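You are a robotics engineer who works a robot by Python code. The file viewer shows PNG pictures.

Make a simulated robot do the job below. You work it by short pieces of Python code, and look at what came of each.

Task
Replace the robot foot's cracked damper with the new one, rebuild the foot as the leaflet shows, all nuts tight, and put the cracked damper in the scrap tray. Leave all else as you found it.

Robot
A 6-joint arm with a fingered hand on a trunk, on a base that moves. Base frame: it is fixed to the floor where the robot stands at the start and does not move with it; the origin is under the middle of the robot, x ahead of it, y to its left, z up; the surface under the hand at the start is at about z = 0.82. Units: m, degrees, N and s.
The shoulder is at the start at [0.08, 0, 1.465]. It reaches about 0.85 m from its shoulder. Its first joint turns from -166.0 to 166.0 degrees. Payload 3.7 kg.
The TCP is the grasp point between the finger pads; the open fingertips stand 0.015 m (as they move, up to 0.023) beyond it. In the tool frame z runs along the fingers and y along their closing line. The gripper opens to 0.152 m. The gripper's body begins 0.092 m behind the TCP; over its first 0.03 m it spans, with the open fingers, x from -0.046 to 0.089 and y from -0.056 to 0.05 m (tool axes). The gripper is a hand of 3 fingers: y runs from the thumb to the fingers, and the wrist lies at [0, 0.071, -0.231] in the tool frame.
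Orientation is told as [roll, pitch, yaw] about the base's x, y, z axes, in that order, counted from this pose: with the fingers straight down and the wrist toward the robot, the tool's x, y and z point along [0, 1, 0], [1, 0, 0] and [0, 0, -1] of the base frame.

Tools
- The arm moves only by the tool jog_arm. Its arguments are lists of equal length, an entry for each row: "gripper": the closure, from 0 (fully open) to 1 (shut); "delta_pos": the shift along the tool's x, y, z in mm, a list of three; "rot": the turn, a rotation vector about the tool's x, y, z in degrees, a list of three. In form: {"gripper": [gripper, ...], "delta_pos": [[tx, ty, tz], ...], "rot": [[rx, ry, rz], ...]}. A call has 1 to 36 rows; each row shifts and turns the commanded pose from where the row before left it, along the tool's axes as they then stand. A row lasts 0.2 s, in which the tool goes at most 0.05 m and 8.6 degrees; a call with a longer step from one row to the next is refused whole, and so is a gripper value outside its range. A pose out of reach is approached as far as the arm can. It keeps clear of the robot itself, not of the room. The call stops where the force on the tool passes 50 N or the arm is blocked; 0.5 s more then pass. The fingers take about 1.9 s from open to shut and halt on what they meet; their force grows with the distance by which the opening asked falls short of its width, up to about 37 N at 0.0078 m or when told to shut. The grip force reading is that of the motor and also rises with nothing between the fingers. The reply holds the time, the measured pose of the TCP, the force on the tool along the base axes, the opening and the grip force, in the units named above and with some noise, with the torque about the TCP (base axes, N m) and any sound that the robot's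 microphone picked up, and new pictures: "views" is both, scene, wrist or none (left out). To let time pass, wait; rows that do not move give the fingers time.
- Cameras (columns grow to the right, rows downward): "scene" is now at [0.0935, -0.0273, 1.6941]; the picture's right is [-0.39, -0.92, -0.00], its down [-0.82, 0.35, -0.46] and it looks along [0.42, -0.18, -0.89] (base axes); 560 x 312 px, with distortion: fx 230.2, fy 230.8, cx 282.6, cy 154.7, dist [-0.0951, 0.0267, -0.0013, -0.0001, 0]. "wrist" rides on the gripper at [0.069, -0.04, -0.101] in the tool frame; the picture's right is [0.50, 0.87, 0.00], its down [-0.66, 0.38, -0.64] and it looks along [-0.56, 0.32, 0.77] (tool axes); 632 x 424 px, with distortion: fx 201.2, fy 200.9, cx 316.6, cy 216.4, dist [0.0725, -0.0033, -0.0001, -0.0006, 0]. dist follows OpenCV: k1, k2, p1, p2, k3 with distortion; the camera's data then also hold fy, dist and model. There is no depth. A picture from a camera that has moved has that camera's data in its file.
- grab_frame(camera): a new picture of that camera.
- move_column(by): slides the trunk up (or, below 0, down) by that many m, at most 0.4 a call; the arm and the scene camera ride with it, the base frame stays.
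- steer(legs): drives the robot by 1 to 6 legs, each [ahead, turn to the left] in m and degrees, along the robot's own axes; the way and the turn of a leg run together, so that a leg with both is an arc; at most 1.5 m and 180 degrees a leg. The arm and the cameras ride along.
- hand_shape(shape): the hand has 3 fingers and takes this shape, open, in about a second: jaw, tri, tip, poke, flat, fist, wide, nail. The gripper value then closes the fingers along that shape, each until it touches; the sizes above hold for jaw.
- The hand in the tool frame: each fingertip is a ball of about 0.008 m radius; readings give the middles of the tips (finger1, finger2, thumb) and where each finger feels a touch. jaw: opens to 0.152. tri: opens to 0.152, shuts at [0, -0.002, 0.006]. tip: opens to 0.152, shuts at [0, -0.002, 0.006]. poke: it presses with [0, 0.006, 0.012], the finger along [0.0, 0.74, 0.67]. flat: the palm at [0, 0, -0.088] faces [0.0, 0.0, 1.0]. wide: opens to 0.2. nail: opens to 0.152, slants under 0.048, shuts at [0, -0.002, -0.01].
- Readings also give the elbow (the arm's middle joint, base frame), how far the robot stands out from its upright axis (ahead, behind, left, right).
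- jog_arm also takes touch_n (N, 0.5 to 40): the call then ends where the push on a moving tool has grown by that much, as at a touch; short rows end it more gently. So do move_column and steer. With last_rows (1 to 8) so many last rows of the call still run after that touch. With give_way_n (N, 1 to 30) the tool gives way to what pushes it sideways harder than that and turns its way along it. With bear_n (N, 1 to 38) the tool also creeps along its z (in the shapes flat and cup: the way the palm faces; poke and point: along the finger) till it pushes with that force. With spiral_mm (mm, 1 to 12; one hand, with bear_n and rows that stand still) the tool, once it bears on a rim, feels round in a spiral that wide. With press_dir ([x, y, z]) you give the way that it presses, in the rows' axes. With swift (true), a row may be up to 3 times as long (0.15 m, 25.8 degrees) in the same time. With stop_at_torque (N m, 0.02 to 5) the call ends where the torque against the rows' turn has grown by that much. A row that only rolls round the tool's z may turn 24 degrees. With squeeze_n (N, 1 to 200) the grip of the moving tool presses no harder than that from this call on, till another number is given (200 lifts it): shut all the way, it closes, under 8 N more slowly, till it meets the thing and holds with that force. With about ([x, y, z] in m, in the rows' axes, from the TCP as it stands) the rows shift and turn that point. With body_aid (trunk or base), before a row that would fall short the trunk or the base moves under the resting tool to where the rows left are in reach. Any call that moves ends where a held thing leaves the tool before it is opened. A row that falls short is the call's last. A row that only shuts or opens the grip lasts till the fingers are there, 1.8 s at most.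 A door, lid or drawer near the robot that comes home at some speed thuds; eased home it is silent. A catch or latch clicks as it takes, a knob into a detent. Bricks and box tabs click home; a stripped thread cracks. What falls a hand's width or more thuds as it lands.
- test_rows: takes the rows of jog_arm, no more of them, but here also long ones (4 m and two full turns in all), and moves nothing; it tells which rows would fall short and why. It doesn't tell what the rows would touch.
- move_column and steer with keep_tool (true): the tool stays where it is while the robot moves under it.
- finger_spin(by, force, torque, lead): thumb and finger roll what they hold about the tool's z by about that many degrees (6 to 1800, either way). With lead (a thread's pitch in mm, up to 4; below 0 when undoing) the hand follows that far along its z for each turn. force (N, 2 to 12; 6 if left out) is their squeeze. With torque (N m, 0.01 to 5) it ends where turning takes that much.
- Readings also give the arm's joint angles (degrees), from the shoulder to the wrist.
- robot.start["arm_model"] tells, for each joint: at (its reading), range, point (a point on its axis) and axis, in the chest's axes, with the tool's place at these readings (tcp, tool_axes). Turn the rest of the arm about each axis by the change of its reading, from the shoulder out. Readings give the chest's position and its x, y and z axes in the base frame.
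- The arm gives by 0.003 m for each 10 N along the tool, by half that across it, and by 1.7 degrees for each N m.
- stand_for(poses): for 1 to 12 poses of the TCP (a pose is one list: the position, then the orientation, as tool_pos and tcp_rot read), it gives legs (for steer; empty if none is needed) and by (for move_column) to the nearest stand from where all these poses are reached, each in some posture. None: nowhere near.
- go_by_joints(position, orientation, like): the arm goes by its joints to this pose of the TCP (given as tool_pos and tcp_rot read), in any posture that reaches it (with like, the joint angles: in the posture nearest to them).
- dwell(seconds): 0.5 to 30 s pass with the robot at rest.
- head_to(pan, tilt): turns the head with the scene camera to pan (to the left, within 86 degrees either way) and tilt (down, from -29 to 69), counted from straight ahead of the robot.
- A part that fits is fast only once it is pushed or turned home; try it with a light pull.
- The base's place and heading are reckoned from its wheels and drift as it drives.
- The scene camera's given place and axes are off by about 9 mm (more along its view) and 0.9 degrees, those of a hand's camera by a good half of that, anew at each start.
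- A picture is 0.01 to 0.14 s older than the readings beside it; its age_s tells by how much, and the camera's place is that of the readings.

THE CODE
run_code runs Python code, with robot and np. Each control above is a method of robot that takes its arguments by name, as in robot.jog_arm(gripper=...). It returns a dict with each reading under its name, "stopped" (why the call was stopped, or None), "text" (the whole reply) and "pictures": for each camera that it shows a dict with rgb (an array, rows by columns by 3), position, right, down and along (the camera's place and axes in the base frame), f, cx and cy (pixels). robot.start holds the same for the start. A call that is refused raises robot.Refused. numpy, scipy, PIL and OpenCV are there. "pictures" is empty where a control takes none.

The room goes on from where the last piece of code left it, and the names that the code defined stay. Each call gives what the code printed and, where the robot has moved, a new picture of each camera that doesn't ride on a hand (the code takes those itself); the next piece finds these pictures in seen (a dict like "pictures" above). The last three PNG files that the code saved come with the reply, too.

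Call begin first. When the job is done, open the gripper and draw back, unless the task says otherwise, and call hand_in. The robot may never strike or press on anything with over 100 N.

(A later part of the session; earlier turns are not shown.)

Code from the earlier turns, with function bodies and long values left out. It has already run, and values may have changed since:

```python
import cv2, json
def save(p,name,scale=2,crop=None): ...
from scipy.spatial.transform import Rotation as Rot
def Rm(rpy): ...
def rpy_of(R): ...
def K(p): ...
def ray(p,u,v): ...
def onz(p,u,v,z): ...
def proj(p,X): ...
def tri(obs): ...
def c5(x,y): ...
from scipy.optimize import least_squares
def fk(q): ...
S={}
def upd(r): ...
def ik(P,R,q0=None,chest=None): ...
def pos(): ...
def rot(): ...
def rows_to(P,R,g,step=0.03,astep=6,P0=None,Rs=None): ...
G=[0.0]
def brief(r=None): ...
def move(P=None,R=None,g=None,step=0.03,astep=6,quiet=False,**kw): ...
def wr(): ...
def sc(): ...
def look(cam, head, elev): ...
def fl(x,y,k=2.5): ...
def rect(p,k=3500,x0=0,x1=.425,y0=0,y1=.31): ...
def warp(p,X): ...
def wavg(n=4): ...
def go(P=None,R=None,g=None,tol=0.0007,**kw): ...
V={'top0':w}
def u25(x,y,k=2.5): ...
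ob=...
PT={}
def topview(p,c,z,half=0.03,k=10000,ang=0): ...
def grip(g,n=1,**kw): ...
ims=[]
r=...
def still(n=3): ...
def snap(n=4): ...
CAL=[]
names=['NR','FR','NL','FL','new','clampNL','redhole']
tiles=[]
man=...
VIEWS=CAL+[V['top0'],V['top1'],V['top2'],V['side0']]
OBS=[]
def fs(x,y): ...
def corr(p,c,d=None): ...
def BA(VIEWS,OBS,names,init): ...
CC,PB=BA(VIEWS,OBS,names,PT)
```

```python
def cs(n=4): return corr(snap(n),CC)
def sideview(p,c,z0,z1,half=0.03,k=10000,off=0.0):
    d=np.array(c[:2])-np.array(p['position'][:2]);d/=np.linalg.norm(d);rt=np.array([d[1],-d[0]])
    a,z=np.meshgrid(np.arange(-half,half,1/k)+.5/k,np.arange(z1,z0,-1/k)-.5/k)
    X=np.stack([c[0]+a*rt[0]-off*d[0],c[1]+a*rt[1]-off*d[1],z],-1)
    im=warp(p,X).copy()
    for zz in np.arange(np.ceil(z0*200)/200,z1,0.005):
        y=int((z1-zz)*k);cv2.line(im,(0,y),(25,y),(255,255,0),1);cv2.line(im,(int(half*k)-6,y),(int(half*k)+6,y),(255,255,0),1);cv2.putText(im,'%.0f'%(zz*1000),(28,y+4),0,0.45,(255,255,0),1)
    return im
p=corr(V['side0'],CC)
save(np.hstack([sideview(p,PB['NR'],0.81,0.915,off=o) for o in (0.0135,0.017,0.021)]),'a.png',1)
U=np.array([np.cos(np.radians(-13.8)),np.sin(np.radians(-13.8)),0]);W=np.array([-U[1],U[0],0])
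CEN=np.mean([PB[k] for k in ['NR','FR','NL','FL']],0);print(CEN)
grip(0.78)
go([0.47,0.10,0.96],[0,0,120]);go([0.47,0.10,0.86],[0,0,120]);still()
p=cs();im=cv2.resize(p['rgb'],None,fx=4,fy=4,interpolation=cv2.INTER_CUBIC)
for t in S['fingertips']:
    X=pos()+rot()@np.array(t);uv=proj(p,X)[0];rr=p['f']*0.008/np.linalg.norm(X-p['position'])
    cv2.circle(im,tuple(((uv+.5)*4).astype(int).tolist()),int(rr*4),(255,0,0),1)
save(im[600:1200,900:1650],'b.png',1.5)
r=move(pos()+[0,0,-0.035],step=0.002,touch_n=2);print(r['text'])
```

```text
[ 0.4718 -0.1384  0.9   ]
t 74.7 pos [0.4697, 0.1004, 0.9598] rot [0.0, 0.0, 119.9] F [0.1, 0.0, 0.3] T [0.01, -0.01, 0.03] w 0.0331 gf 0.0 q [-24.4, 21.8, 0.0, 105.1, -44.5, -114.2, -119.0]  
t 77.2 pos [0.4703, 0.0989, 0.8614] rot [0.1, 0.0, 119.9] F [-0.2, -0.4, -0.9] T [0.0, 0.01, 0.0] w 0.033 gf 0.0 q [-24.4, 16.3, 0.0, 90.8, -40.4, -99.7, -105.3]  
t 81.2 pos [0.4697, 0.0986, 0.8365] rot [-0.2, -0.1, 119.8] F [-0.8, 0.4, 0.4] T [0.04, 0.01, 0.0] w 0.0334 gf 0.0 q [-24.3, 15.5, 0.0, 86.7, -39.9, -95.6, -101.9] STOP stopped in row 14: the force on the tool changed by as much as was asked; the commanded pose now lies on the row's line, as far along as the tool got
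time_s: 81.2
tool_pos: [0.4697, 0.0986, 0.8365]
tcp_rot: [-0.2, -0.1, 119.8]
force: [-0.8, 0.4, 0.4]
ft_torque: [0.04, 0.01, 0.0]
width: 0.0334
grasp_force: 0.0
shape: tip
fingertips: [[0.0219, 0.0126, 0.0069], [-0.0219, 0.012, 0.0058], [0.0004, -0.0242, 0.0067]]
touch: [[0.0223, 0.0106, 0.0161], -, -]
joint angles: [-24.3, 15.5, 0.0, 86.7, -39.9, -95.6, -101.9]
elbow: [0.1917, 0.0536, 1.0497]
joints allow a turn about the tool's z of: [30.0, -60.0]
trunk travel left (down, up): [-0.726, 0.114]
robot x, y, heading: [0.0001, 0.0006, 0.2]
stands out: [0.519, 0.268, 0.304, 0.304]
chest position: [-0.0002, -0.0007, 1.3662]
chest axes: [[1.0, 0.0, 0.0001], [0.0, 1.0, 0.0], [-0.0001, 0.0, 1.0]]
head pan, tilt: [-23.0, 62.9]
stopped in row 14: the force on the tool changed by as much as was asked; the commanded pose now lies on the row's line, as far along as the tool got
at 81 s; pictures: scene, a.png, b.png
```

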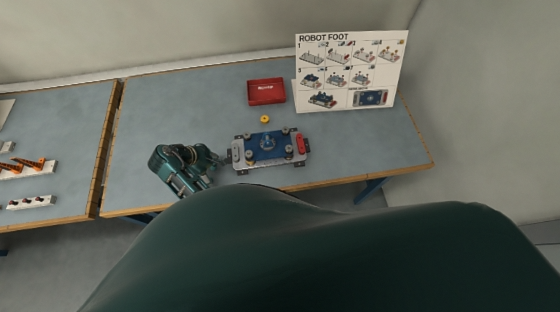

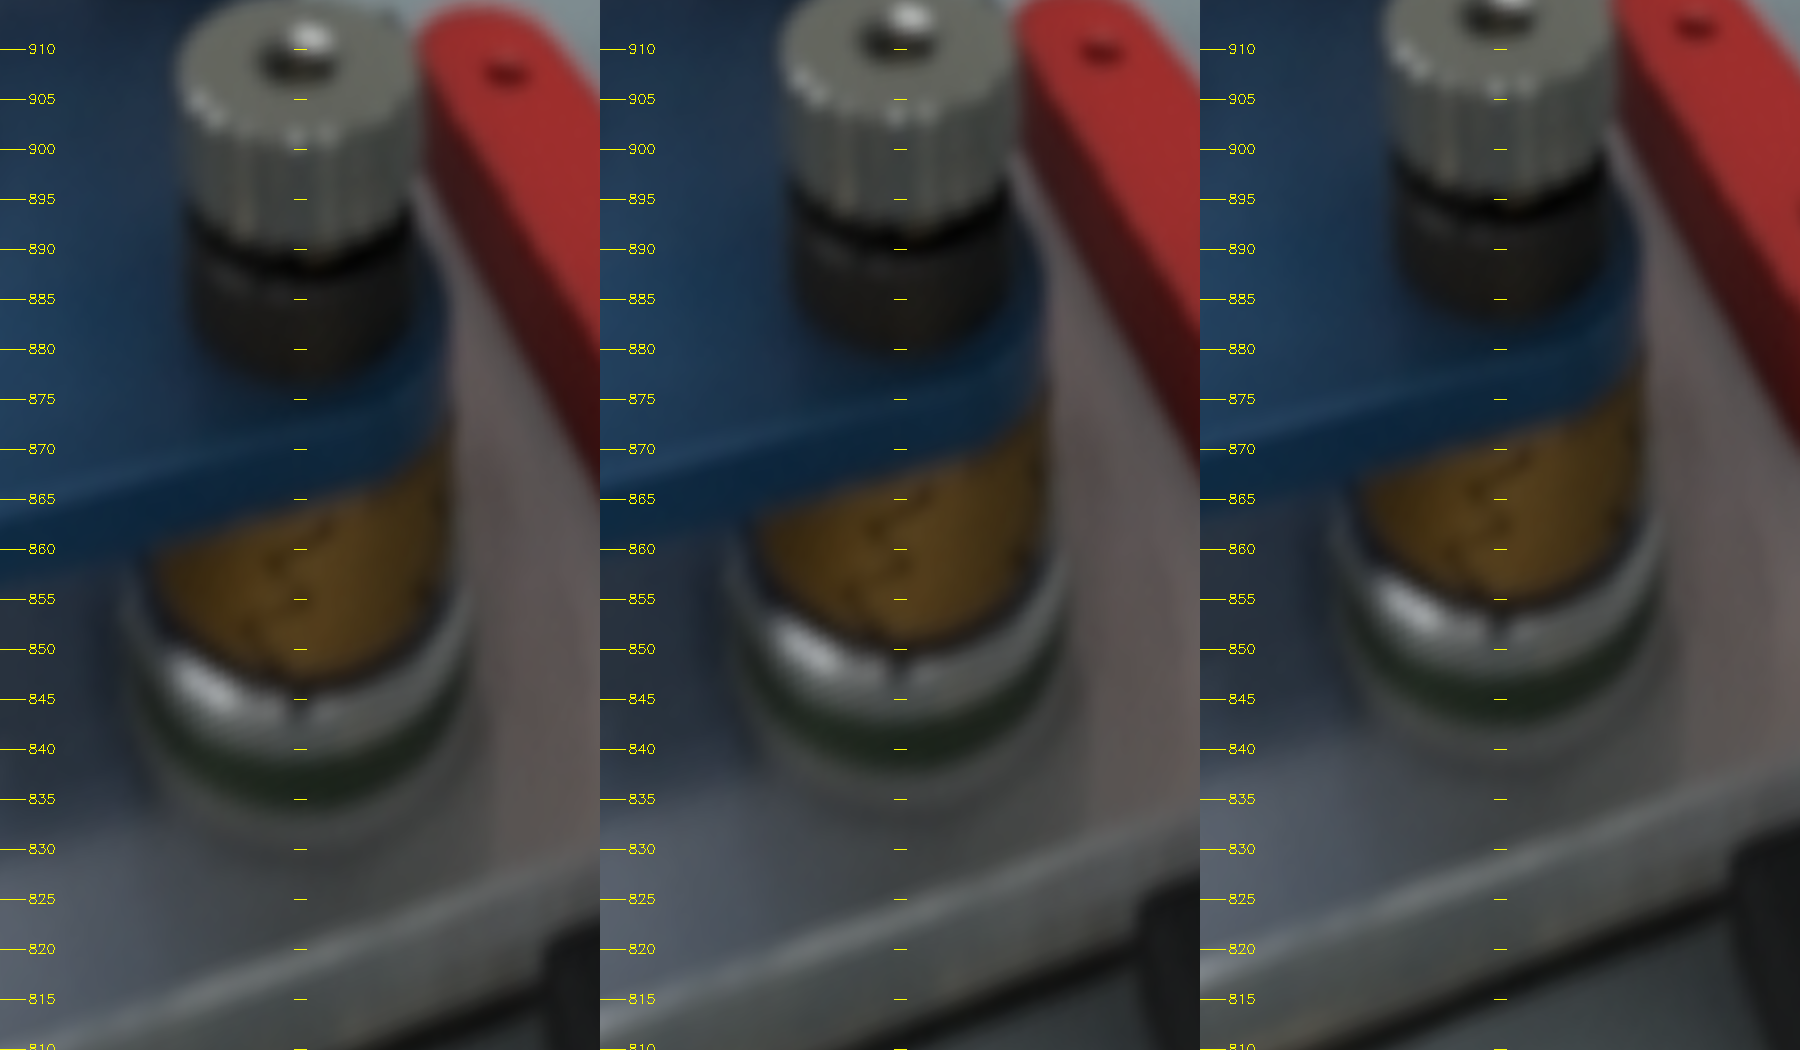

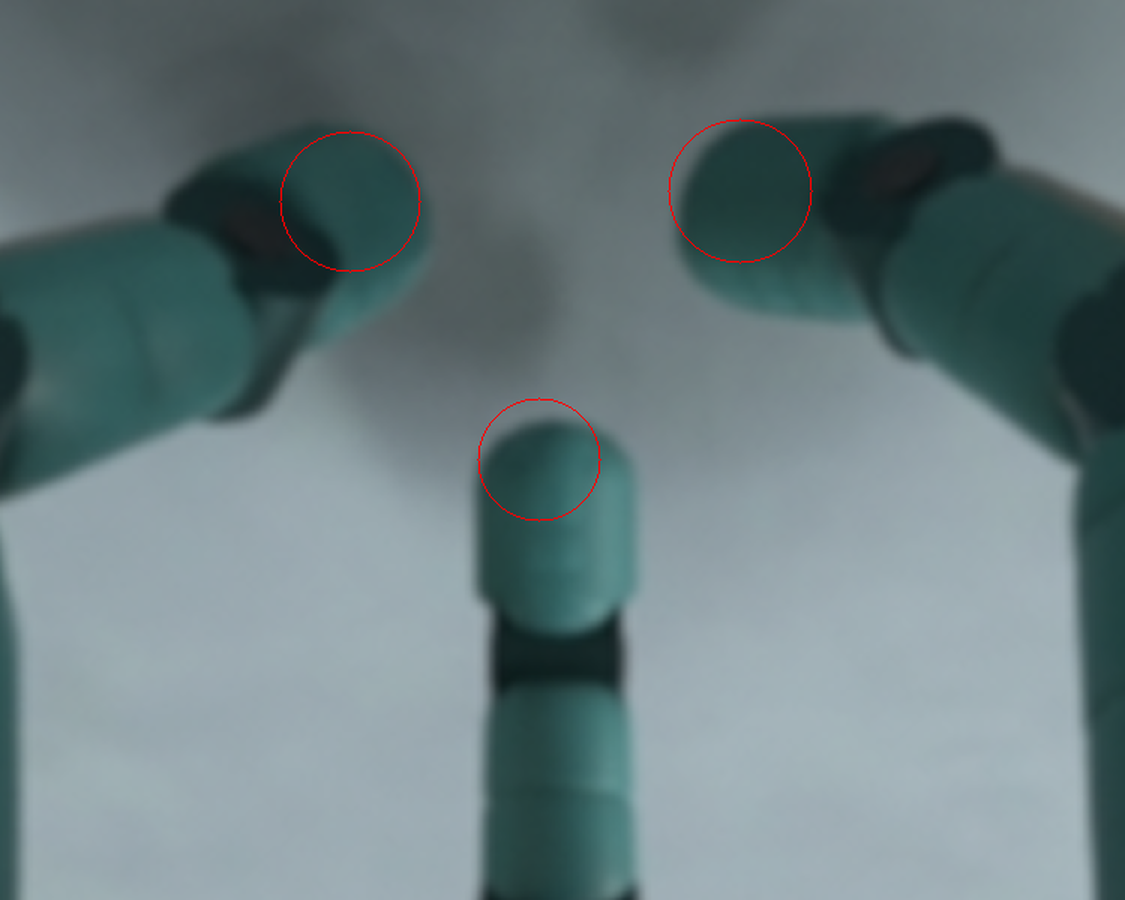

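```python
go(pos()+[0,0,0.05]);go([0.47,0.08,0.96],[0,0,120])
def toolray(p,u,v):
    return p['tR'].T@(p['position']-p['tp']),p['tR'].T@ray(p,u,v)
pp=corr(CAL[0],CC)
for uv in [(388/1.4,272/1.4),(297/1.4,288/1.4)]:
    o,d=toolray(pp,*uv);print(o+d*(0.010-o[0])/d[0])
print('cam in tool',o)
ps=corr(V['side0'],CC)
a=sideview(ps,CEN,0.86,0.96,0.04,8000,off=0.013)
b=[topview(corr(CAL[i],CC),CEN,z,0.05,8000,ang=-13.8) for i,z in[(3,0.92)]]
save(np.hstack([a]+b),'a.png',1)
save(np.hstack([topview(corr(CAL[i],CC),CEN,0.876,0.11,4000,ang=-13.8) for i in (0,4)]),'b.png',1)
```

```text
t 83.0 pos [0.4704, 0.0978, 0.8849] rot [-0.2, -0.1, 119.9] F [1.0, 0.0, 0.4] T [0.05, -0.02, -0.01] w 0.0334 gf 0.1 q [-24.1, 17.0, 0.0, 95.3, -41.0, -103.3, -108.7]  
t 85.2 pos [0.4699, 0.079, 0.9601] rot [-0.4, 0.2, 119.8] F [0.0, -0.2, 0.1] T [-0.02, -0.03, 0.0] w 0.0334 gf 0.0 q [-21.8, 20.2, 0.0, 107.5, -43.9, -113.1, -121.2]  
[ 0.01   -0.0309 -0.0209]
[ 0.01   -0.0534 -0.046 ]
cam in tool [ 0.0704 -0.0423 -0.1091]
at 85 s; pictures: scene, a.png, b.png
```

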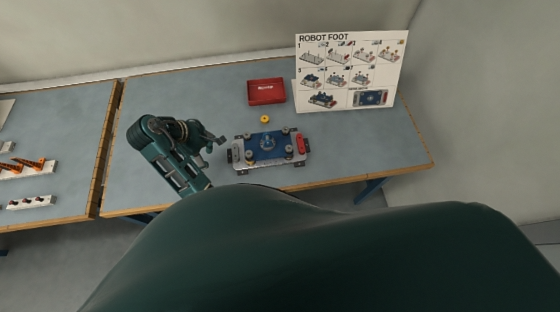

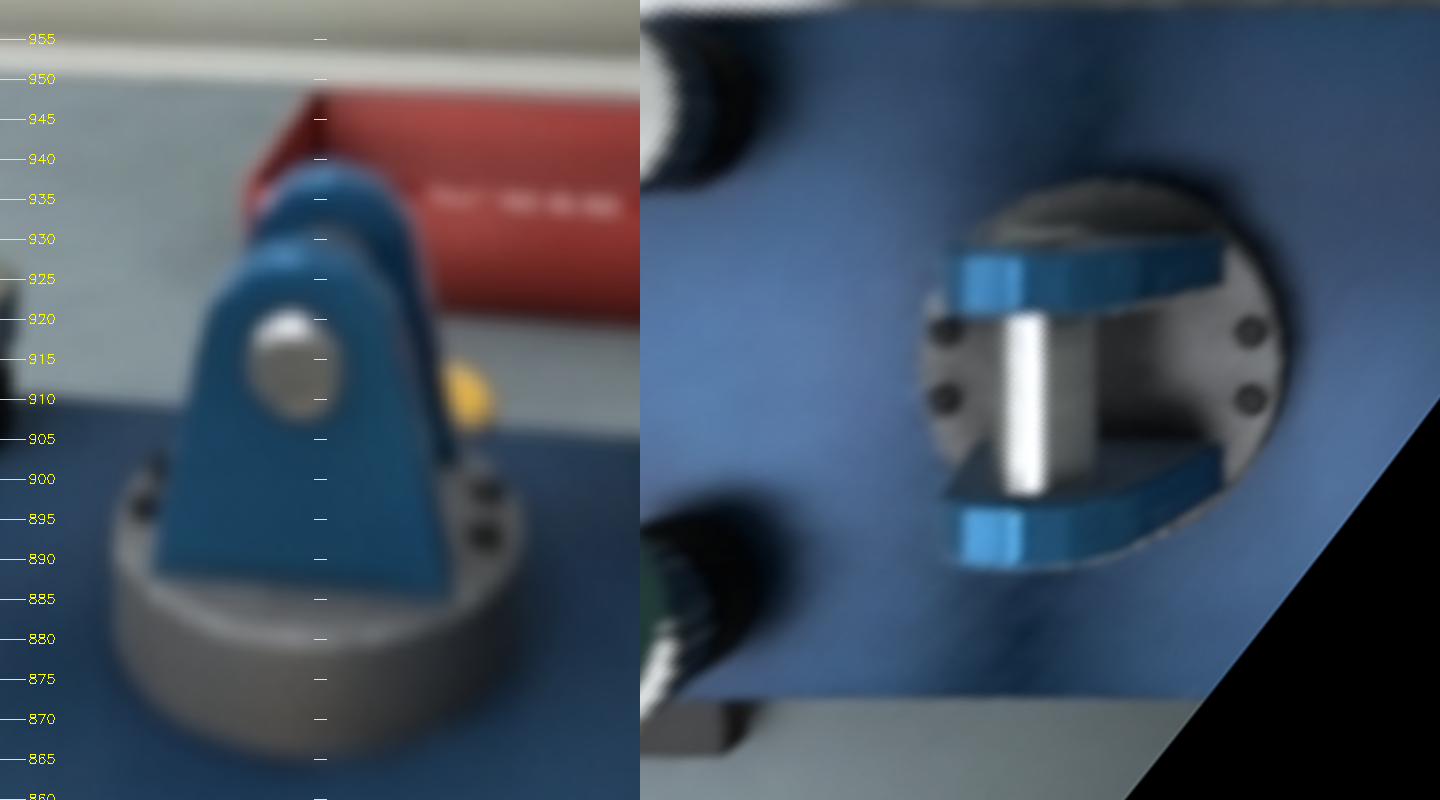

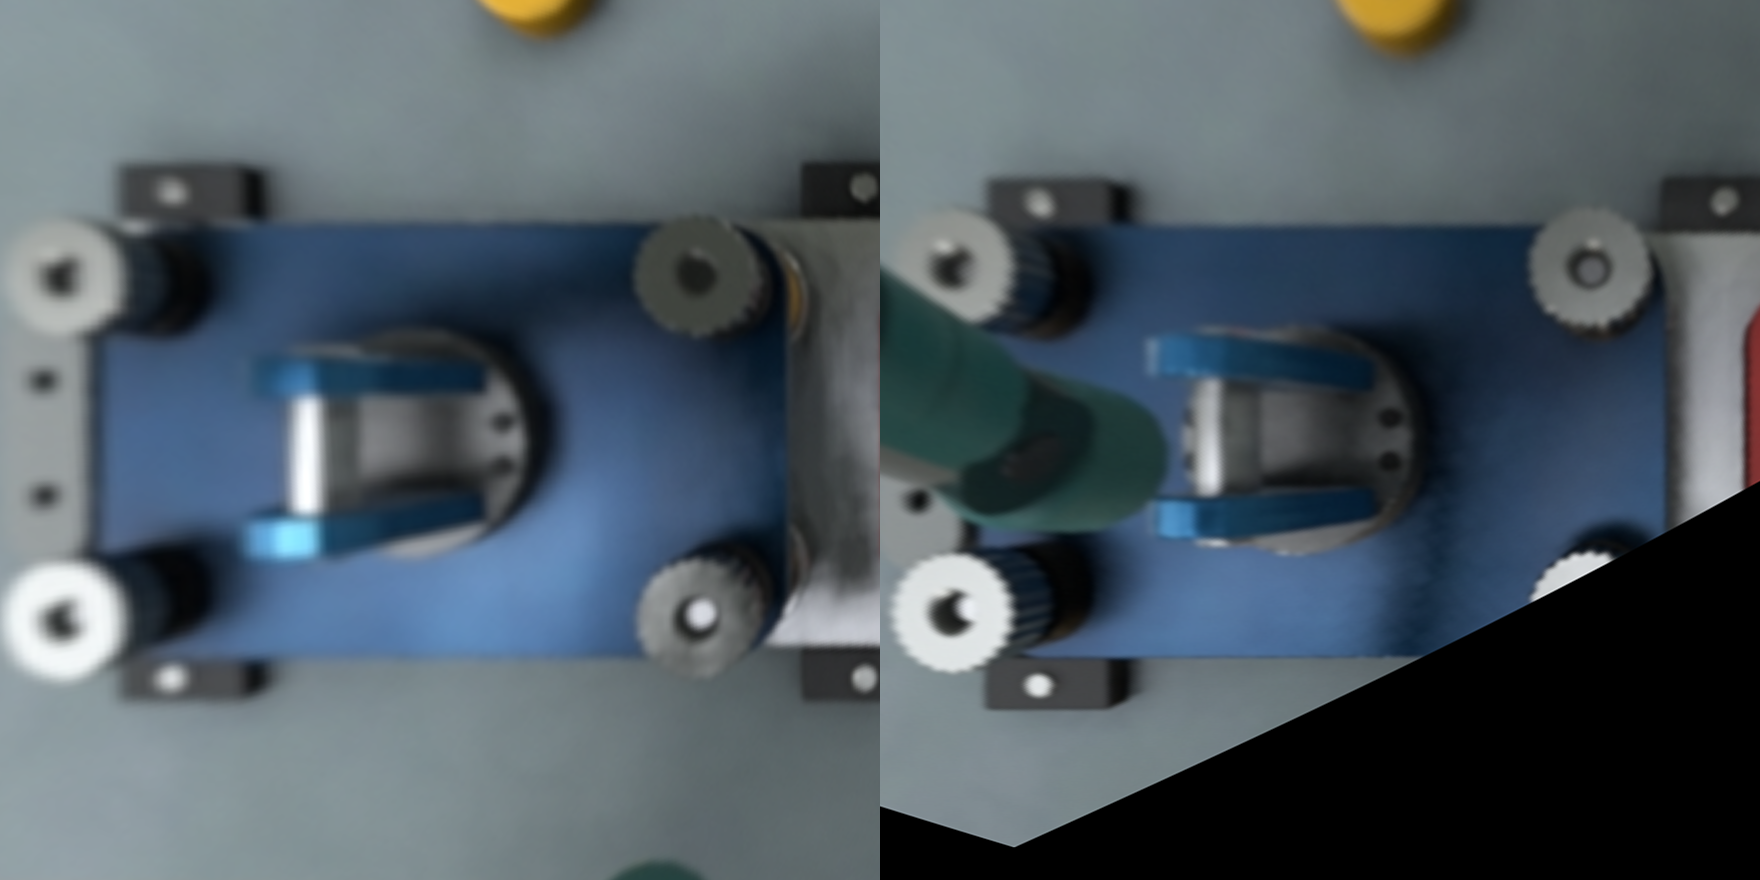

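```python
r=upd(robot.move_column(by=0.035,keep_tool=True));brief();print(S['chest position'])
for k in ['NR','FR','NL','FL']:
    for z in [0.86,0.9,0.96]:
        ok=[y for y in range(30,175,5) if ik([PB[k][0],PB[k][1],z],Rm([0,0,y]),[10,20,0,70,-30,-80,-100])[1]<.5]
        print(k,z,(ok[0],ok[-1]) if ok else None)
grip(0.72)
go([*PB['FL'][:2],0.97],[0,0,110]);go([*PB['FL'][:2],0.925],[0,0,110])
for i in range(4): still(1);print(S['time_s'],S['tool_pos'],S['tcp_rot'],S['force'],S['fingertips'])
p=cs()
def mark(im,half,k,rs=(0.0133,),c=(255,0,0)):
    im=im.copy();n=int(half*k)
    for r in rs: cv2.circle(im,(n*16-8,n*16-8),int(r*k*16),c,1,cv2.LINE_AA,4)
    cv2.line(im,(n-8,n),(n+8,n),c,1);cv2.line(im,(n,n-8),(n,n+8),c,1);return im
save(mark(topview(p,PB['FL'],0.900,0.03,12000),0.03,12000),'a.png',1);save(p,'b.png',2)
```

```text
t 86.4 pos [0.4701, 0.0793, 0.9599] rot [-0.3, 0.1, 119.8] F [0.3, 0.0, 1.6] T [0.03, 0.01, 0.05] w 0.0334 gf 0.0 q [-21.8, 17.7, 0.0, 103.0, -42.1, -108.0, -116.1]  
[-0.0002, 0.0007, 1.3995]
NR 0.86 (40, 140)
NR 0.9 (50, 140)
NR 0.96 (70, 140)
FR 0.86 (30, 145)
FR 0.9 (35, 145)
FR 0.96 (55, 140)
NL 0.86 (65, 160)
NL 0.9 (75, 160)
NL 0.96 (90, 160)
FL 0.86 (30, 160)
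FL 0.9 (55, 160)
FL 0.96 (75, 160)
t 89.7 pos [0.5238, -0.0813, 0.9685] rot [0.0, -0.3, 109.7] F [-0.7, -0.2, 0.4] T [0.04, 0.02, 0.0] w 0.0422 gf 0.0 q [2.1, 24.7, 0.0, 93.7, -37.0, -99.1, -124.3]  
t 91.5 pos [0.524, -0.0807, 0.926] rot [0.0, -0.3, 109.6] F [-1.4, -0.5, -0.3] T [0.0, -0.01, -0.02] w 0.0422 gf 0.1 q [2.1, 22.5, 0.0, 87.7, -36.4, -92.5, -119.2]  
91.8 [0.5239, -0.0803, 0.926] [0.0, -0.3, 109.7] [0.4, 0.1, 0.2] [[0.0264, 0.0148, 0.0064], [-0.0254, 0.0141, 0.0055], [0.0001, -0.0309, 0.0063]]
92.1 [0.524, -0.0803, 0.926] [0.0, -0.3, 109.7] [0.4, 0.2, 0.2] [[0.0264, 0.0148, 0.0064], [-0.0254, 0.0141, 0.0055], [0.0001, -0.0309, 0.0063]]
92.4 [0.524, -0.0803, 0.926] [0.0, -0.3, 109.7] [-0.2, -0.2, 0.0] [[0.0264, 0.0148, 0.0064], [-0.0254, 0.0141, 0.0055], [0.0001, -0.0309, 0.0063]]
92.7 [0.524, -0.0803, 0.9261] [0.0, -0.3, 109.7] [0.4, 0.2, 0.0] [[0.0264, 0.0148, 0.0064], [-0.0254, 0.0141, 0.0055], [0.0001, -0.0309, 0.0063]]
at 93 s; pictures: scene, a.png, b.png
```

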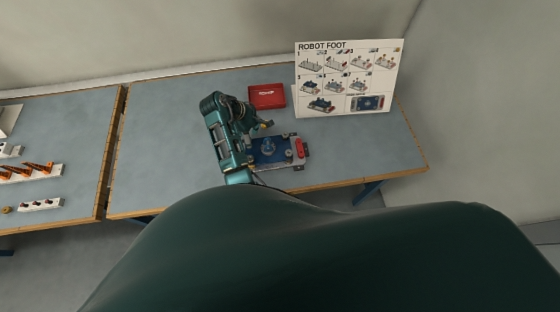

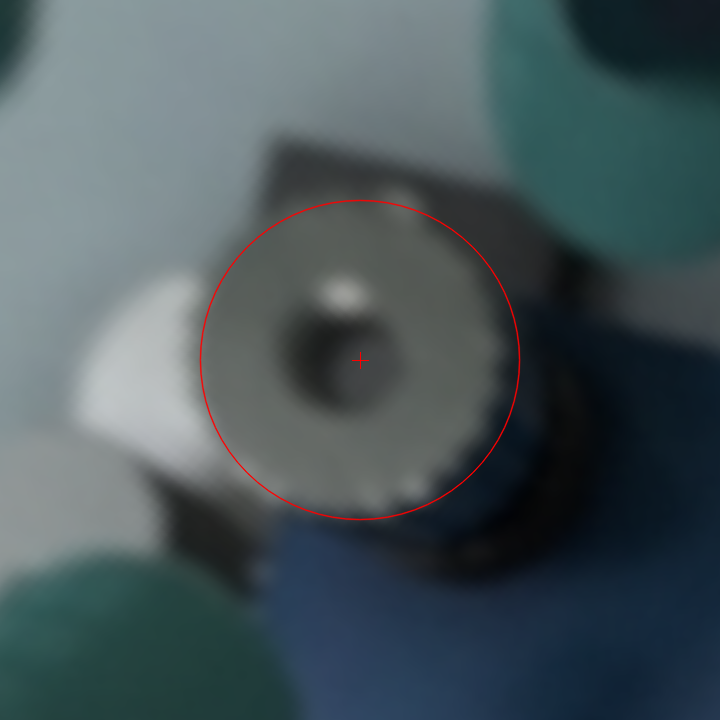

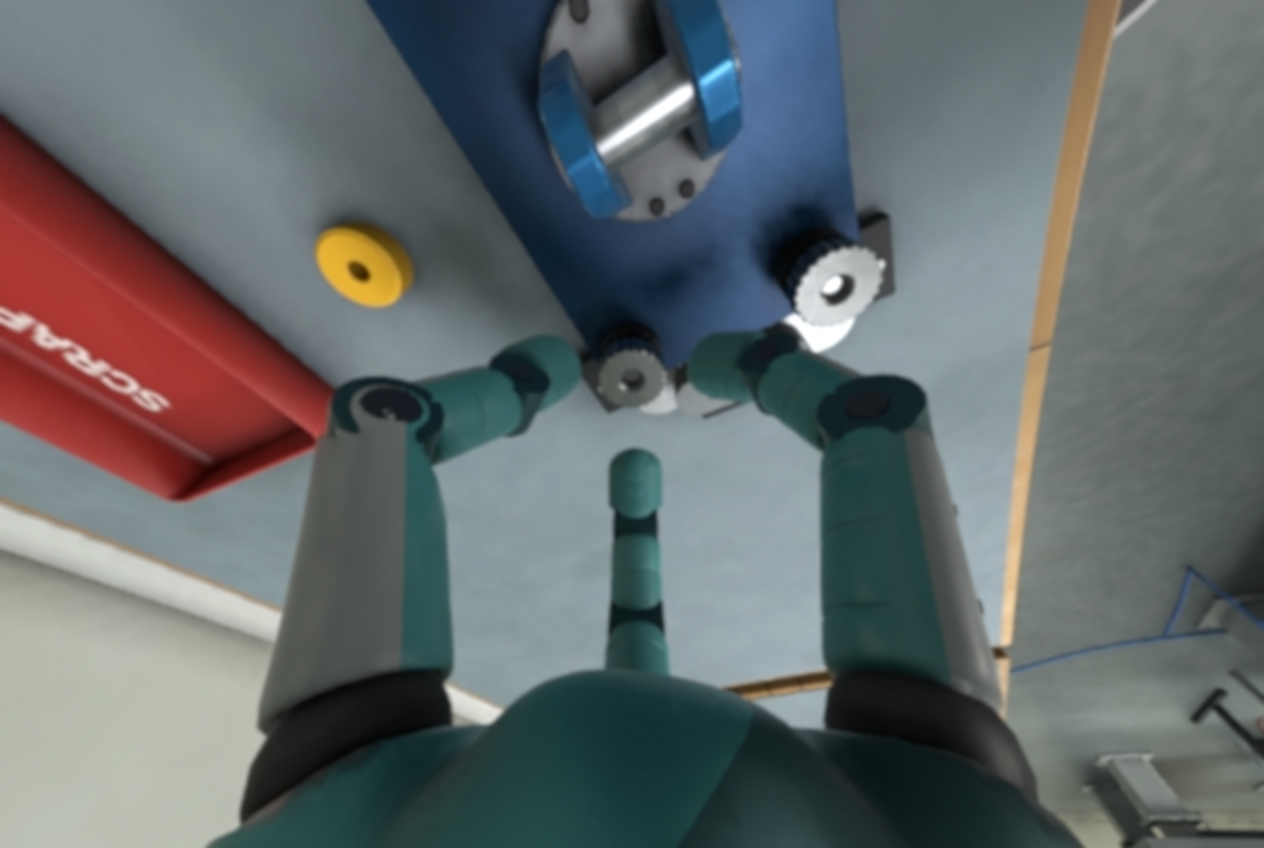

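```python
def step(d,n=1,hold=2,**kw):
    dl=(rot().T@np.array(d,float)/n).tolist()
    return upd(robot.jog_arm(gripper=[G[0]]*(n+hold),delta_pos=[dl]*n+[[0,0,0]]*hold,rot=[[0,0,0]]*(n+hold),**kw))
p0=cs();c0=topview(p0,PB['FL']-0.02*W-0.03*U,0.885,0.02,10000)
def shift(p):
    q=dict(p0);q['rgb']=p['rgb']
    a=cv2.cvtColor(topview(p0,PB['FL'],0.9,0.015,10000),cv2.COLOR_RGB2GRAY).astype(np.float32);b=cv2.cvtColor(topview(q,PB['FL'],0.9,0.015,10000),cv2.COLOR_RGB2GRAY).astype(np.float32)
    M=np.eye(2,3,dtype=np.float32);_,M=cv2.findTransformECC(a,b,M,cv2.MOTION_TRANSLATION,(3,100,1e-6))
    return np.array([M[1,2],M[0,2]])/10
P0=pos();cum=np.zeros(3)
for d in [[.5,0,0],[.5,0,0],[1,0,0],[-.5,0,0],[-.5,0,0],[-1,0,0],[0,.5,0],[0,.5,0],[0,1,0],[0,-1,0],[0,-1,0],[0,0,5],[0,0,-5]]:
    step(d);cum+=d;p=cs(2);print(cum,(pos()-P0)*1000,S['tcp_rot'],'cam',shift(p),'campos',(p['position']-p0['position'])*1000)
```

```text
[0.5 0.  0. ] [ 0.9 -1.4 -0.3] [0.0, -0.3, 109.7] cam [ 0.8208 -0.44  ] campos [ 2.414  -1.2952  0.2042]
[1. 0. 0.] [ 0.9 -1.3 -0.3] [0.0, -0.3, 109.7] cam [ 0.8103 -0.3694] campos [ 2.3122 -1.1941  0.3034]
[2. 0. 0.] [ 3.2  0.  -0.9] [0.0, -0.3, 109.7] cam [2.1254 0.1369] campos [ 2.3038 -0.2961 -0.5983]
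[1.5 0.  0. ] [ 3.1  0.  -0.9] [0.0, -0.3, 109.7] cam [2.0095 0.0896] campos [ 2.2028 -0.2968 -0.599 ]
[1. 0. 0.] [ 0.9 -0.2 -0.9] [0.0, -0.3, 109.7] cam [ 0.6388 -0.4953] campos [ 1.7179 -0.1919 -0.1938]
[0. 0. 0.] [ 0.3  0.3 -1.1] [0.0, -0.3, 109.7] cam [-0.1803 -0.1371] campos [-0.1058 -0.4883 -0.0991]
[0.  0.5 0. ] [-0.6 -0.2 -1.3] [0.0, -0.3, 109.7] cam [0.2023 0.2712] campos [-0.4884 -0.0951 -0.0968]
[0. 1. 0.] [ 0.2  0.8 -0.7] [0.0, -0.3, 109.7] cam [0.7298 1.1274] campos [0.7095 0.5016 0.8027]
[0. 2. 0.] [-0.1  2.1  0.1] [0.0, -0.3, 109.7] cam [0.2039 2.5058] campos [ 0.091   2.2129 -0.5999]
[0. 1. 0.] [-0.8  1.4 -1.3] [0.0, -0.3, 109.7] cam [0.7069 1.0041] campos [1.4946 0.6148 0.602 ]
[0. 0. 0.] [-0.6  1.5 -1.3] [0.0, -0.3, 109.7] cam [0.917  1.2944] campos [1.6932 0.7153 0.5019]
[0. 0. 5.] [ 0.1 -0.1  7. ] [0.0, -0.3, 109.7] cam [2.6023 3.6796] campos [1.4049 0.2984 7.6014]
[0. 0. 0.] [-0.3 -0.4  0.1] [0.0, -0.3, 109.7] cam [0.7362 0.5679] campos [ 0.5077 -0.0937  0.8023]
at 102 s; pictures: scene
```

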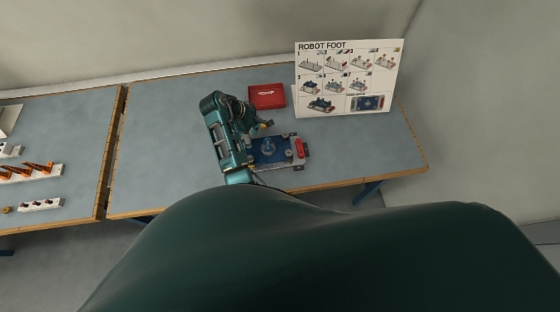

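```python
E=dict(P=None,R=None,v=np.ones(3)*.5,vr=.05)
def reset_est():
    E['P']=pos();E['R']=rot();E['v']=np.ones(3)*.5;E['vr']=.06
def fuse():
    if np.linalg.norm(S['force'])>3.5+E.get('load',0): return
    d=pos()-E['P']
    if np.linalg.norm(d)>0.004: print('est reset',d*1000);reset_est();return
    k=E['v']/(E['v']+.7);E['P']=E['P']+k*d;E['v']=E['v']*(1-k)
    k=E['vr']/(E['vr']+.06);rv=Rot.from_matrix(rot()@E['R'].T).as_rotvec();E['R']=Rot.from_rotvec(k*rv).as_matrix()@E['R'];E['vr']*=(1-k)
def info(tag=''):
    extra=[l for l in S['text'].split('\n') if l.startswith(('touch','sound','heard')) or ':' not in l]
    print(tag,'t',S['time_s'],'est',np.round(E['P'],4),'pos',S['tool_pos'],S['tcp_rot'],'F',S['force'],'T',S['ft_torque'],'w',S['width'],'gf',S['grasp_force'],S['stopped'] or '',extra)
def mv(P=None,R=None,g=None,step=0.03,astep=6,hold=1,quiet=True,**kw):
    if g is not None: G[0]=g
    P=E['P'] if P is None else np.array(P,float)
    R=E['R'] if R is None else (Rm([0,0,R]) if np.ndim(R)==0 else np.array(R) if np.ndim(R)==2 else Rm(R))
    rows=rows_to(P,R,G[0],step,astep,E['P'],E['R'])
    for k,v in (('gripper',G[0]),('delta_pos',[0,0,0]),('rot',[0,0,0])): rows[k]+= [v]*hold
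    n=len(rows['gripper']);d=P-E['P'];ang=np.degrees(Rot.from_matrix(E['R'].T@R).magnitude())
    for i in range(0,n,36):
        r=upd(robot.jog_arm(**{k:v[i:i+36] for k,v in rows.items()},**kw))
        if r['stopped']: break
    if r['stopped']:
        L=np.linalg.norm(d)
        if L>1e-4 and ang<1:
            u=d/L;E['P']=E['P']+u*((pos()-E['P'])@u);E['v']=E['v']+.5*u*u
        else: reset_est()
    else:
        E['P']=P.copy();E['R']=R;E['v']=E['v']+.01+(np.linalg.norm(d)*2)**2;E['vr']+=.001+ang*.0002;fuse()
    if not quiet or r['stopped']: info()
    return r
def force(t=0.8):
    upd(robot.dwell(seconds=t));return np.array(S['force']),np.array(S['ft_torque'])
def tipc():
    t=np.array(S['fingertips']);A=np.c_[2*t[:,:2],np.ones(3)];x=np.linalg.solve(A,(t[:,:2]**2).sum(1))
    return x[:2]*1000,np.sqrt(x[2]+x[0]**2+x[1]**2)*1000,t[:,2].mean()*1000
reset_est();E['P']=np.array([0.5241,-0.0803,0.9256]);E['v']=np.ones(3)*.1
mv([*PB['FL'][:2],0.925],110);mv([*PB['FL'][:2],0.915],110);mv([*PB['FL'][:2],0.900],110,step=0.004,touch_n=4,quiet=False)
F0=force();print(F0)
p=cs();save(p,'a.png',4,(216,130,416,290))
grip(1.0,1,squeeze_n=6);grip(1.0,3);info();print(force(),S['fingertips'],tipc());print(S['text'])
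p=cs();save(p,'b.png',4,(216,130,416,290))
```

```text
t 104.4 est [ 0.5254 -0.0797  0.9   ] pos [0.5268, -0.0793, 0.8999] [0.1, 0.0, 109.9] F [-0.2, -0.3, 0.4] T [-0.03, 0.01, 0.0] w 0.0422 gf 0.0  []
(array([-0.1, -0.3,  0. ]), array([0.01, 0.03, 0.  ]))
 t 107.6 est [ 0.5254 -0.0797  0.9   ] pos [0.5266, -0.0794, 0.8998] [0.2, 0.0, 109.9] F [-0.7, -0.7, -0.4] T [0.0, 0.05, 0.03] w 0.0222 gf 5.1  ['touch: [[0.0118, 0.0067, 0.0069], [-0.0105, 0.0063, 0.006], [0.001, -0.0132, 0.0051]]']
(array([-1.1, -0.6,  0.4]), array([-0.03,  0.02,  0.05])) [[0.0165, 0.0098, 0.0061], [-0.0154, 0.0088, 0.0062], [0.0005, -0.0189, 0.0063]] (array([ 0.8505, -0.2855]), np.float64(18.617837414033385), np.float64(6.2))
time_s: 108.4
tool_pos: [0.5266, -0.0794, 0.8998]
tcp_rot: [0.1, 0.0, 109.9]
force: [-1.1, -0.6, 0.4]
mean force: [-0.64, -0.58, -0.19]
ft_torque: [-0.03, 0.02, 0.05]
width: 0.0223
grasp_force: 6.1
shape: tip
fingertips: [[0.0165, 0.0098, 0.0061], [-0.0154, 0.0088, 0.0062], [0.0005, -0.0189, 0.0063]]
touch: [[0.0118, 0.0068, 0.0063], [-0.0105, 0.0049, 0.0061], [0.0011, -0.0122, 0.0057]]
joint angles: [1.7, 22.1, 0.0, 82.6, -36.8, -88.1, -116.0]
elbow: [0.243, -0.0052, 1.0979]
trunk travel left (down, up): [-0.761, 0.079]
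robot x, y, heading: [0.0001, 0.0006, 0.2]
stands out: [0.58, 0.268, 0.304, 0.304]
chest position: [-0.0003, 0.0006, 1.3993]
chest axes: [[1.0, 0.0, 0.0], [0.0, 1.0, 0.0001], [0.0, -0.0001, 1.0]]
head pan, tilt: [-23.0, 62.9]
at 108 s; pictures: scene, a.png, b.png
```

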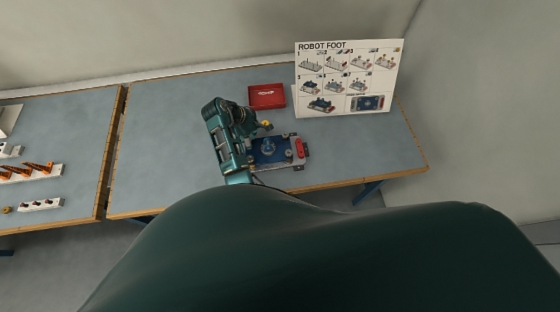

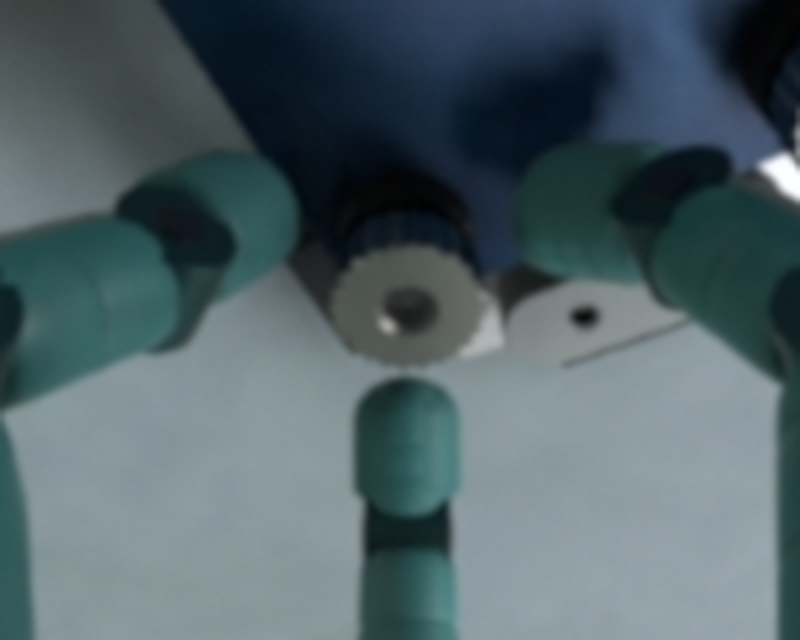

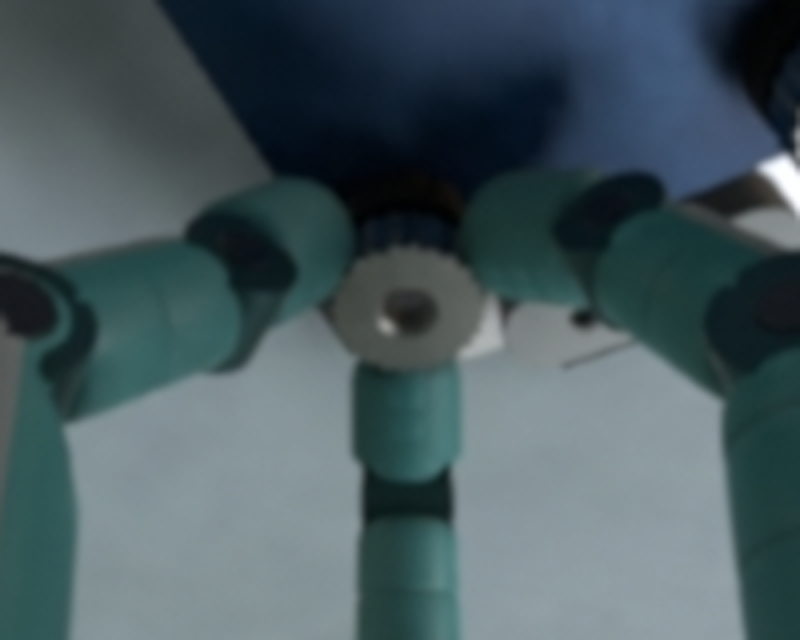

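```python
pN0=cs(6)
grip(1.0,4,squeeze_n=30);info()
for i in range(8):
    mv(None,110+1.5*(i+1),hold=2);print(S['tcp_rot'],S['ft_torque'],S['force'],S['width'],S['grasp_force'])
pN1=cs(6)
save(np.hstack([pN0['rgb'][170:250,270:365],pN1['rgb'][170:250,270:365]]),'a.png',8)
```

```text
t 109.9 est [ 0.5254 -0.0797  0.9   ] pos [0.5262, -0.0797, 0.8986] [0.3, 0.1, 110.0] F [-0.7, -2.4, -0.1] T [-0.04, 0.01, 0.14] w 0.0218 gf 30.0  ['touch: [[0.0123, 0.0078, 0.0056], [-0.0113, 0.0064, 0.005], [0.0011, -0.0125, 0.0061]]']
[0.2, 0.3, 111.6] [-0.05, 0.06, 0.12] [0.5, -3.2, -2.0] 0.0217 30.5
[0.1, 0.0, 113.1] [0.01, 0.04, -0.04] [-1.3, 0.1, 0.8] 0.0217 25.2
[0.3, 0.0, 114.3] [-0.02, 0.03, -0.08] [1.4, -1.0, 0.7] 0.0216 30.4
[0.3, 0.0, 115.6] [-0.02, 0.01, -0.19] [-1.8, -0.1, 0.0] 0.0216 30.5
[0.1, 0.0, 117.2] [0.02, 0.02, -0.28] [-1.3, 0.2, -3.9] 0.0217 30.1
[-0.1, 0.3, 118.6] [0.02, 0.03, -0.25] [0.4, 0.1, -1.6] 0.0217 29.8
[0.0, -0.1, 119.9] [0.01, 0.04, -0.28] [-1.7, -0.6, -1.8] 0.0215 29.6
[0.2, -0.1, 121.9] [0.0, -0.02, -0.24] [1.2, -1.6, -3.1] 0.0215 30.2
at 119 s; pictures: scene, a.png
```

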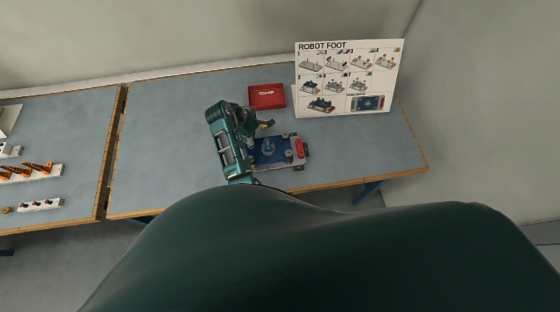

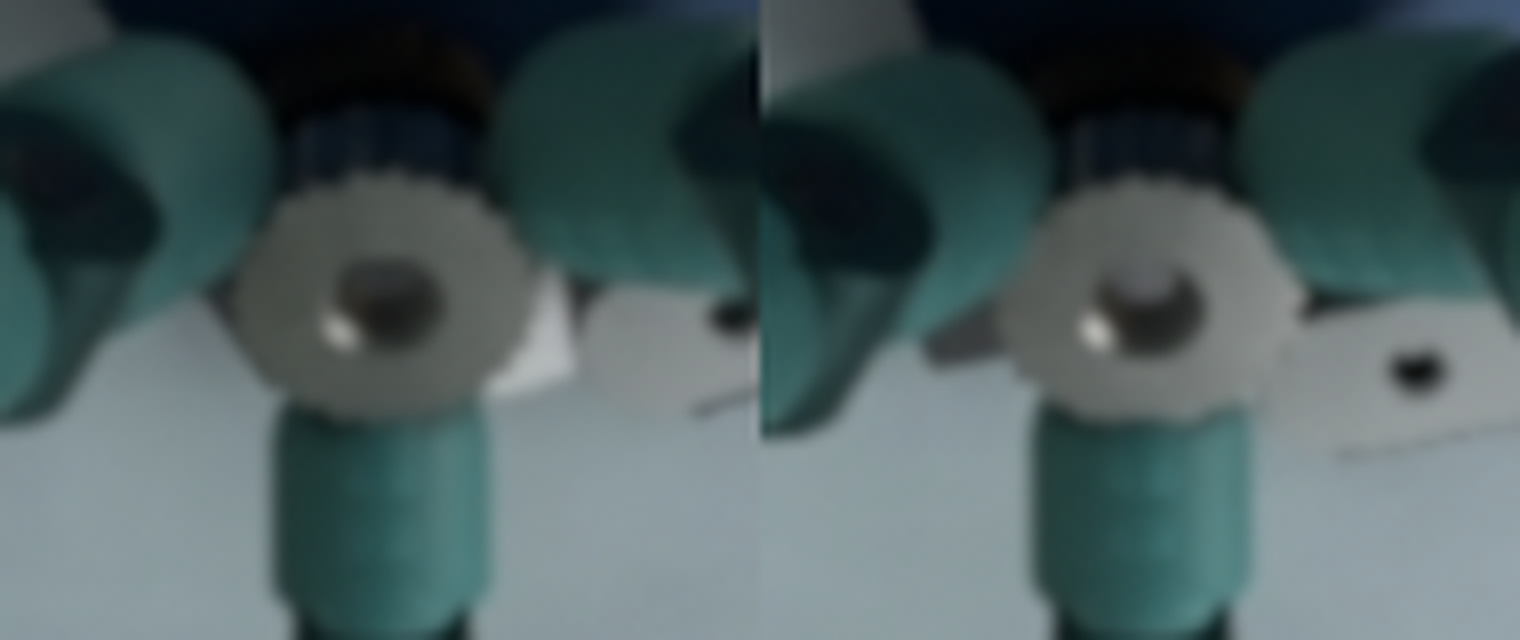

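```python
for y in range(126,155,4):
    mv(None,y,hold=3);print(S['tcp_rot'],S['ft_torque'],S['force'],S['width'],S['grasp_force'])
pN2=cs(6)
save(np.hstack([pN1['rgb'][170:250,270:365],pN2['rgb'][170:250,270:365]]),'a.png',8)
```

```text
[0.2, 0.0, 125.7] [0.0, 0.03, -0.21] [-1.6, 1.0, -3.6] 0.0215 30.2
[-0.2, 0.0, 129.6] [0.0, 0.03, -0.27] [-1.8, -0.3, -3.3] 0.0215 30.2
[-0.1, 0.3, 133.9] [-0.01, 0.01, -0.22] [-2.3, 0.1, -0.7] 0.0215 29.5
[0.2, 0.1, 137.8] [-0.05, 0.04, -0.2] [-1.8, -0.3, -0.8] 0.0215 30.0
[0.0, -0.1, 141.8] [-0.01, 0.04, -0.15] [-1.0, -0.1, -2.9] 0.0215 30.2
[0.1, -0.2, 145.7] [-0.06, 0.0, -0.17] [0.8, 0.0, -2.4] 0.0215 29.6
[0.0, 0.1, 150.0] [-0.03, 0.0, -0.16] [0.3, -1.0, -2.9] 0.0215 30.4
[0.1, 0.0, 154.0] [-0.07, -0.02, -0.18] [1.9, -0.1, -3.3] 0.0216 29.8
at 130 s; pictures: scene, a.png
```

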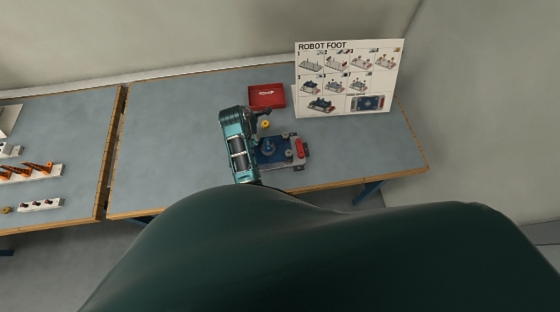

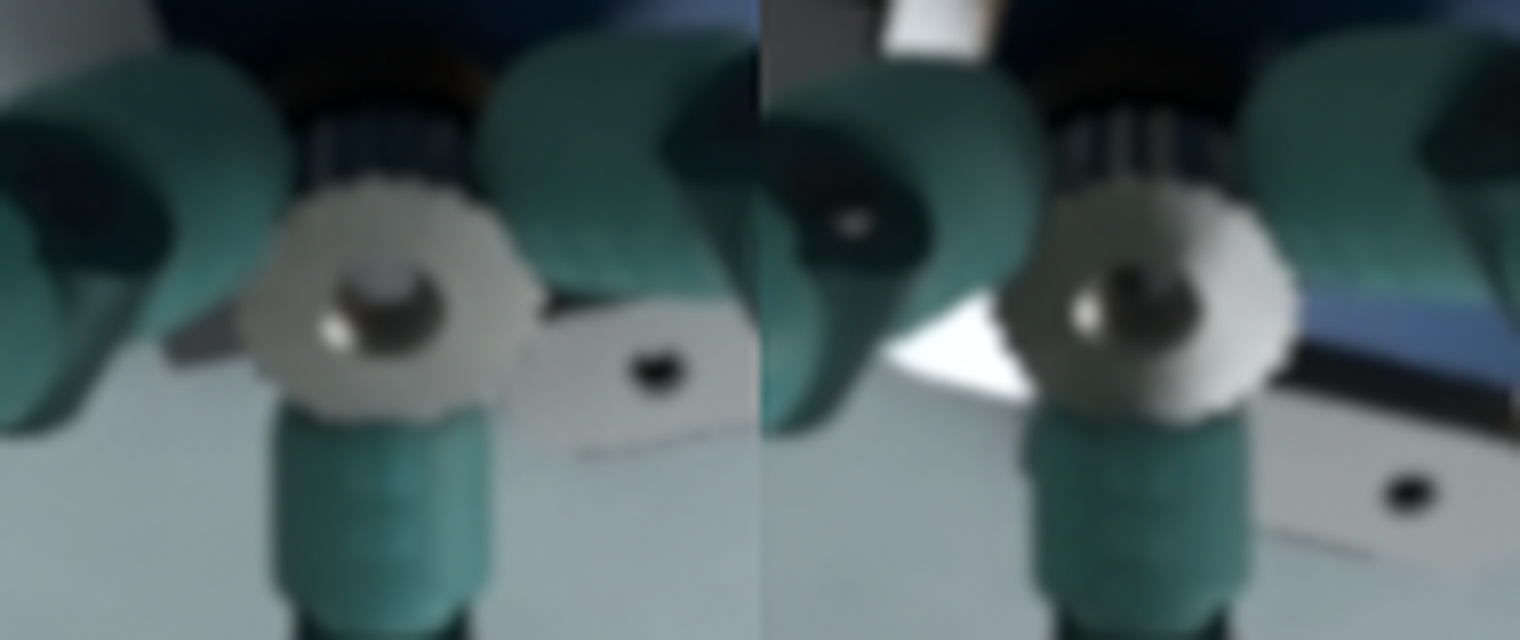

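```python
grip(0.76);mv(None,110);still(2);pA=cs(6)
r=upd(robot.finger_spin(by=-720,force=10,lead=-1.25));print(r['text'])
pB=cs(6)
save(np.hstack([pA['rgb'][160:250,270:365],pB['rgb'][160:250,270:365]]),'a.png',8)
```

```text
time_s: 198.7
tool_pos: [0.5258, -0.0801, 0.9005]
tcp_rot: [0.8, 0.2, 140.5]
force: [0.2, -0.4, -0.3]
mean force: [-0.13, 0.01, -0.16]
ft_torque: [-0.02, 0.01, -0.01]
width: 0.0326
grasp_force: 0.0
shape: tip
fingertips: [[0.0213, 0.0131, 0.0059], [-0.0225, 0.013, 0.0057], [0.0004, -0.0249, 0.007]]
joint angles: [4.6, 17.1, 0.0, 90.7, -23.1, -74.6, -145.7]
elbow: [0.2151, -0.0123, 1.0845]
trunk travel left (down, up): [-0.761, 0.079]
robot x, y, heading: [0.0001, 0.0006, 0.2]
stands out: [0.585, 0.268, 0.304, 0.304]
chest position: [-0.0004, -0.0004, 1.4002]
chest axes: [[1.0, 0.0, 0.0], [0.0, 1.0, 0.0], [0.0, 0.0, 1.0]]
head pan, tilt: [-23.0, 62.9]
fingers rolled: -390.0
strokes: 7
at 199 s; pictures: scene, a.png
```

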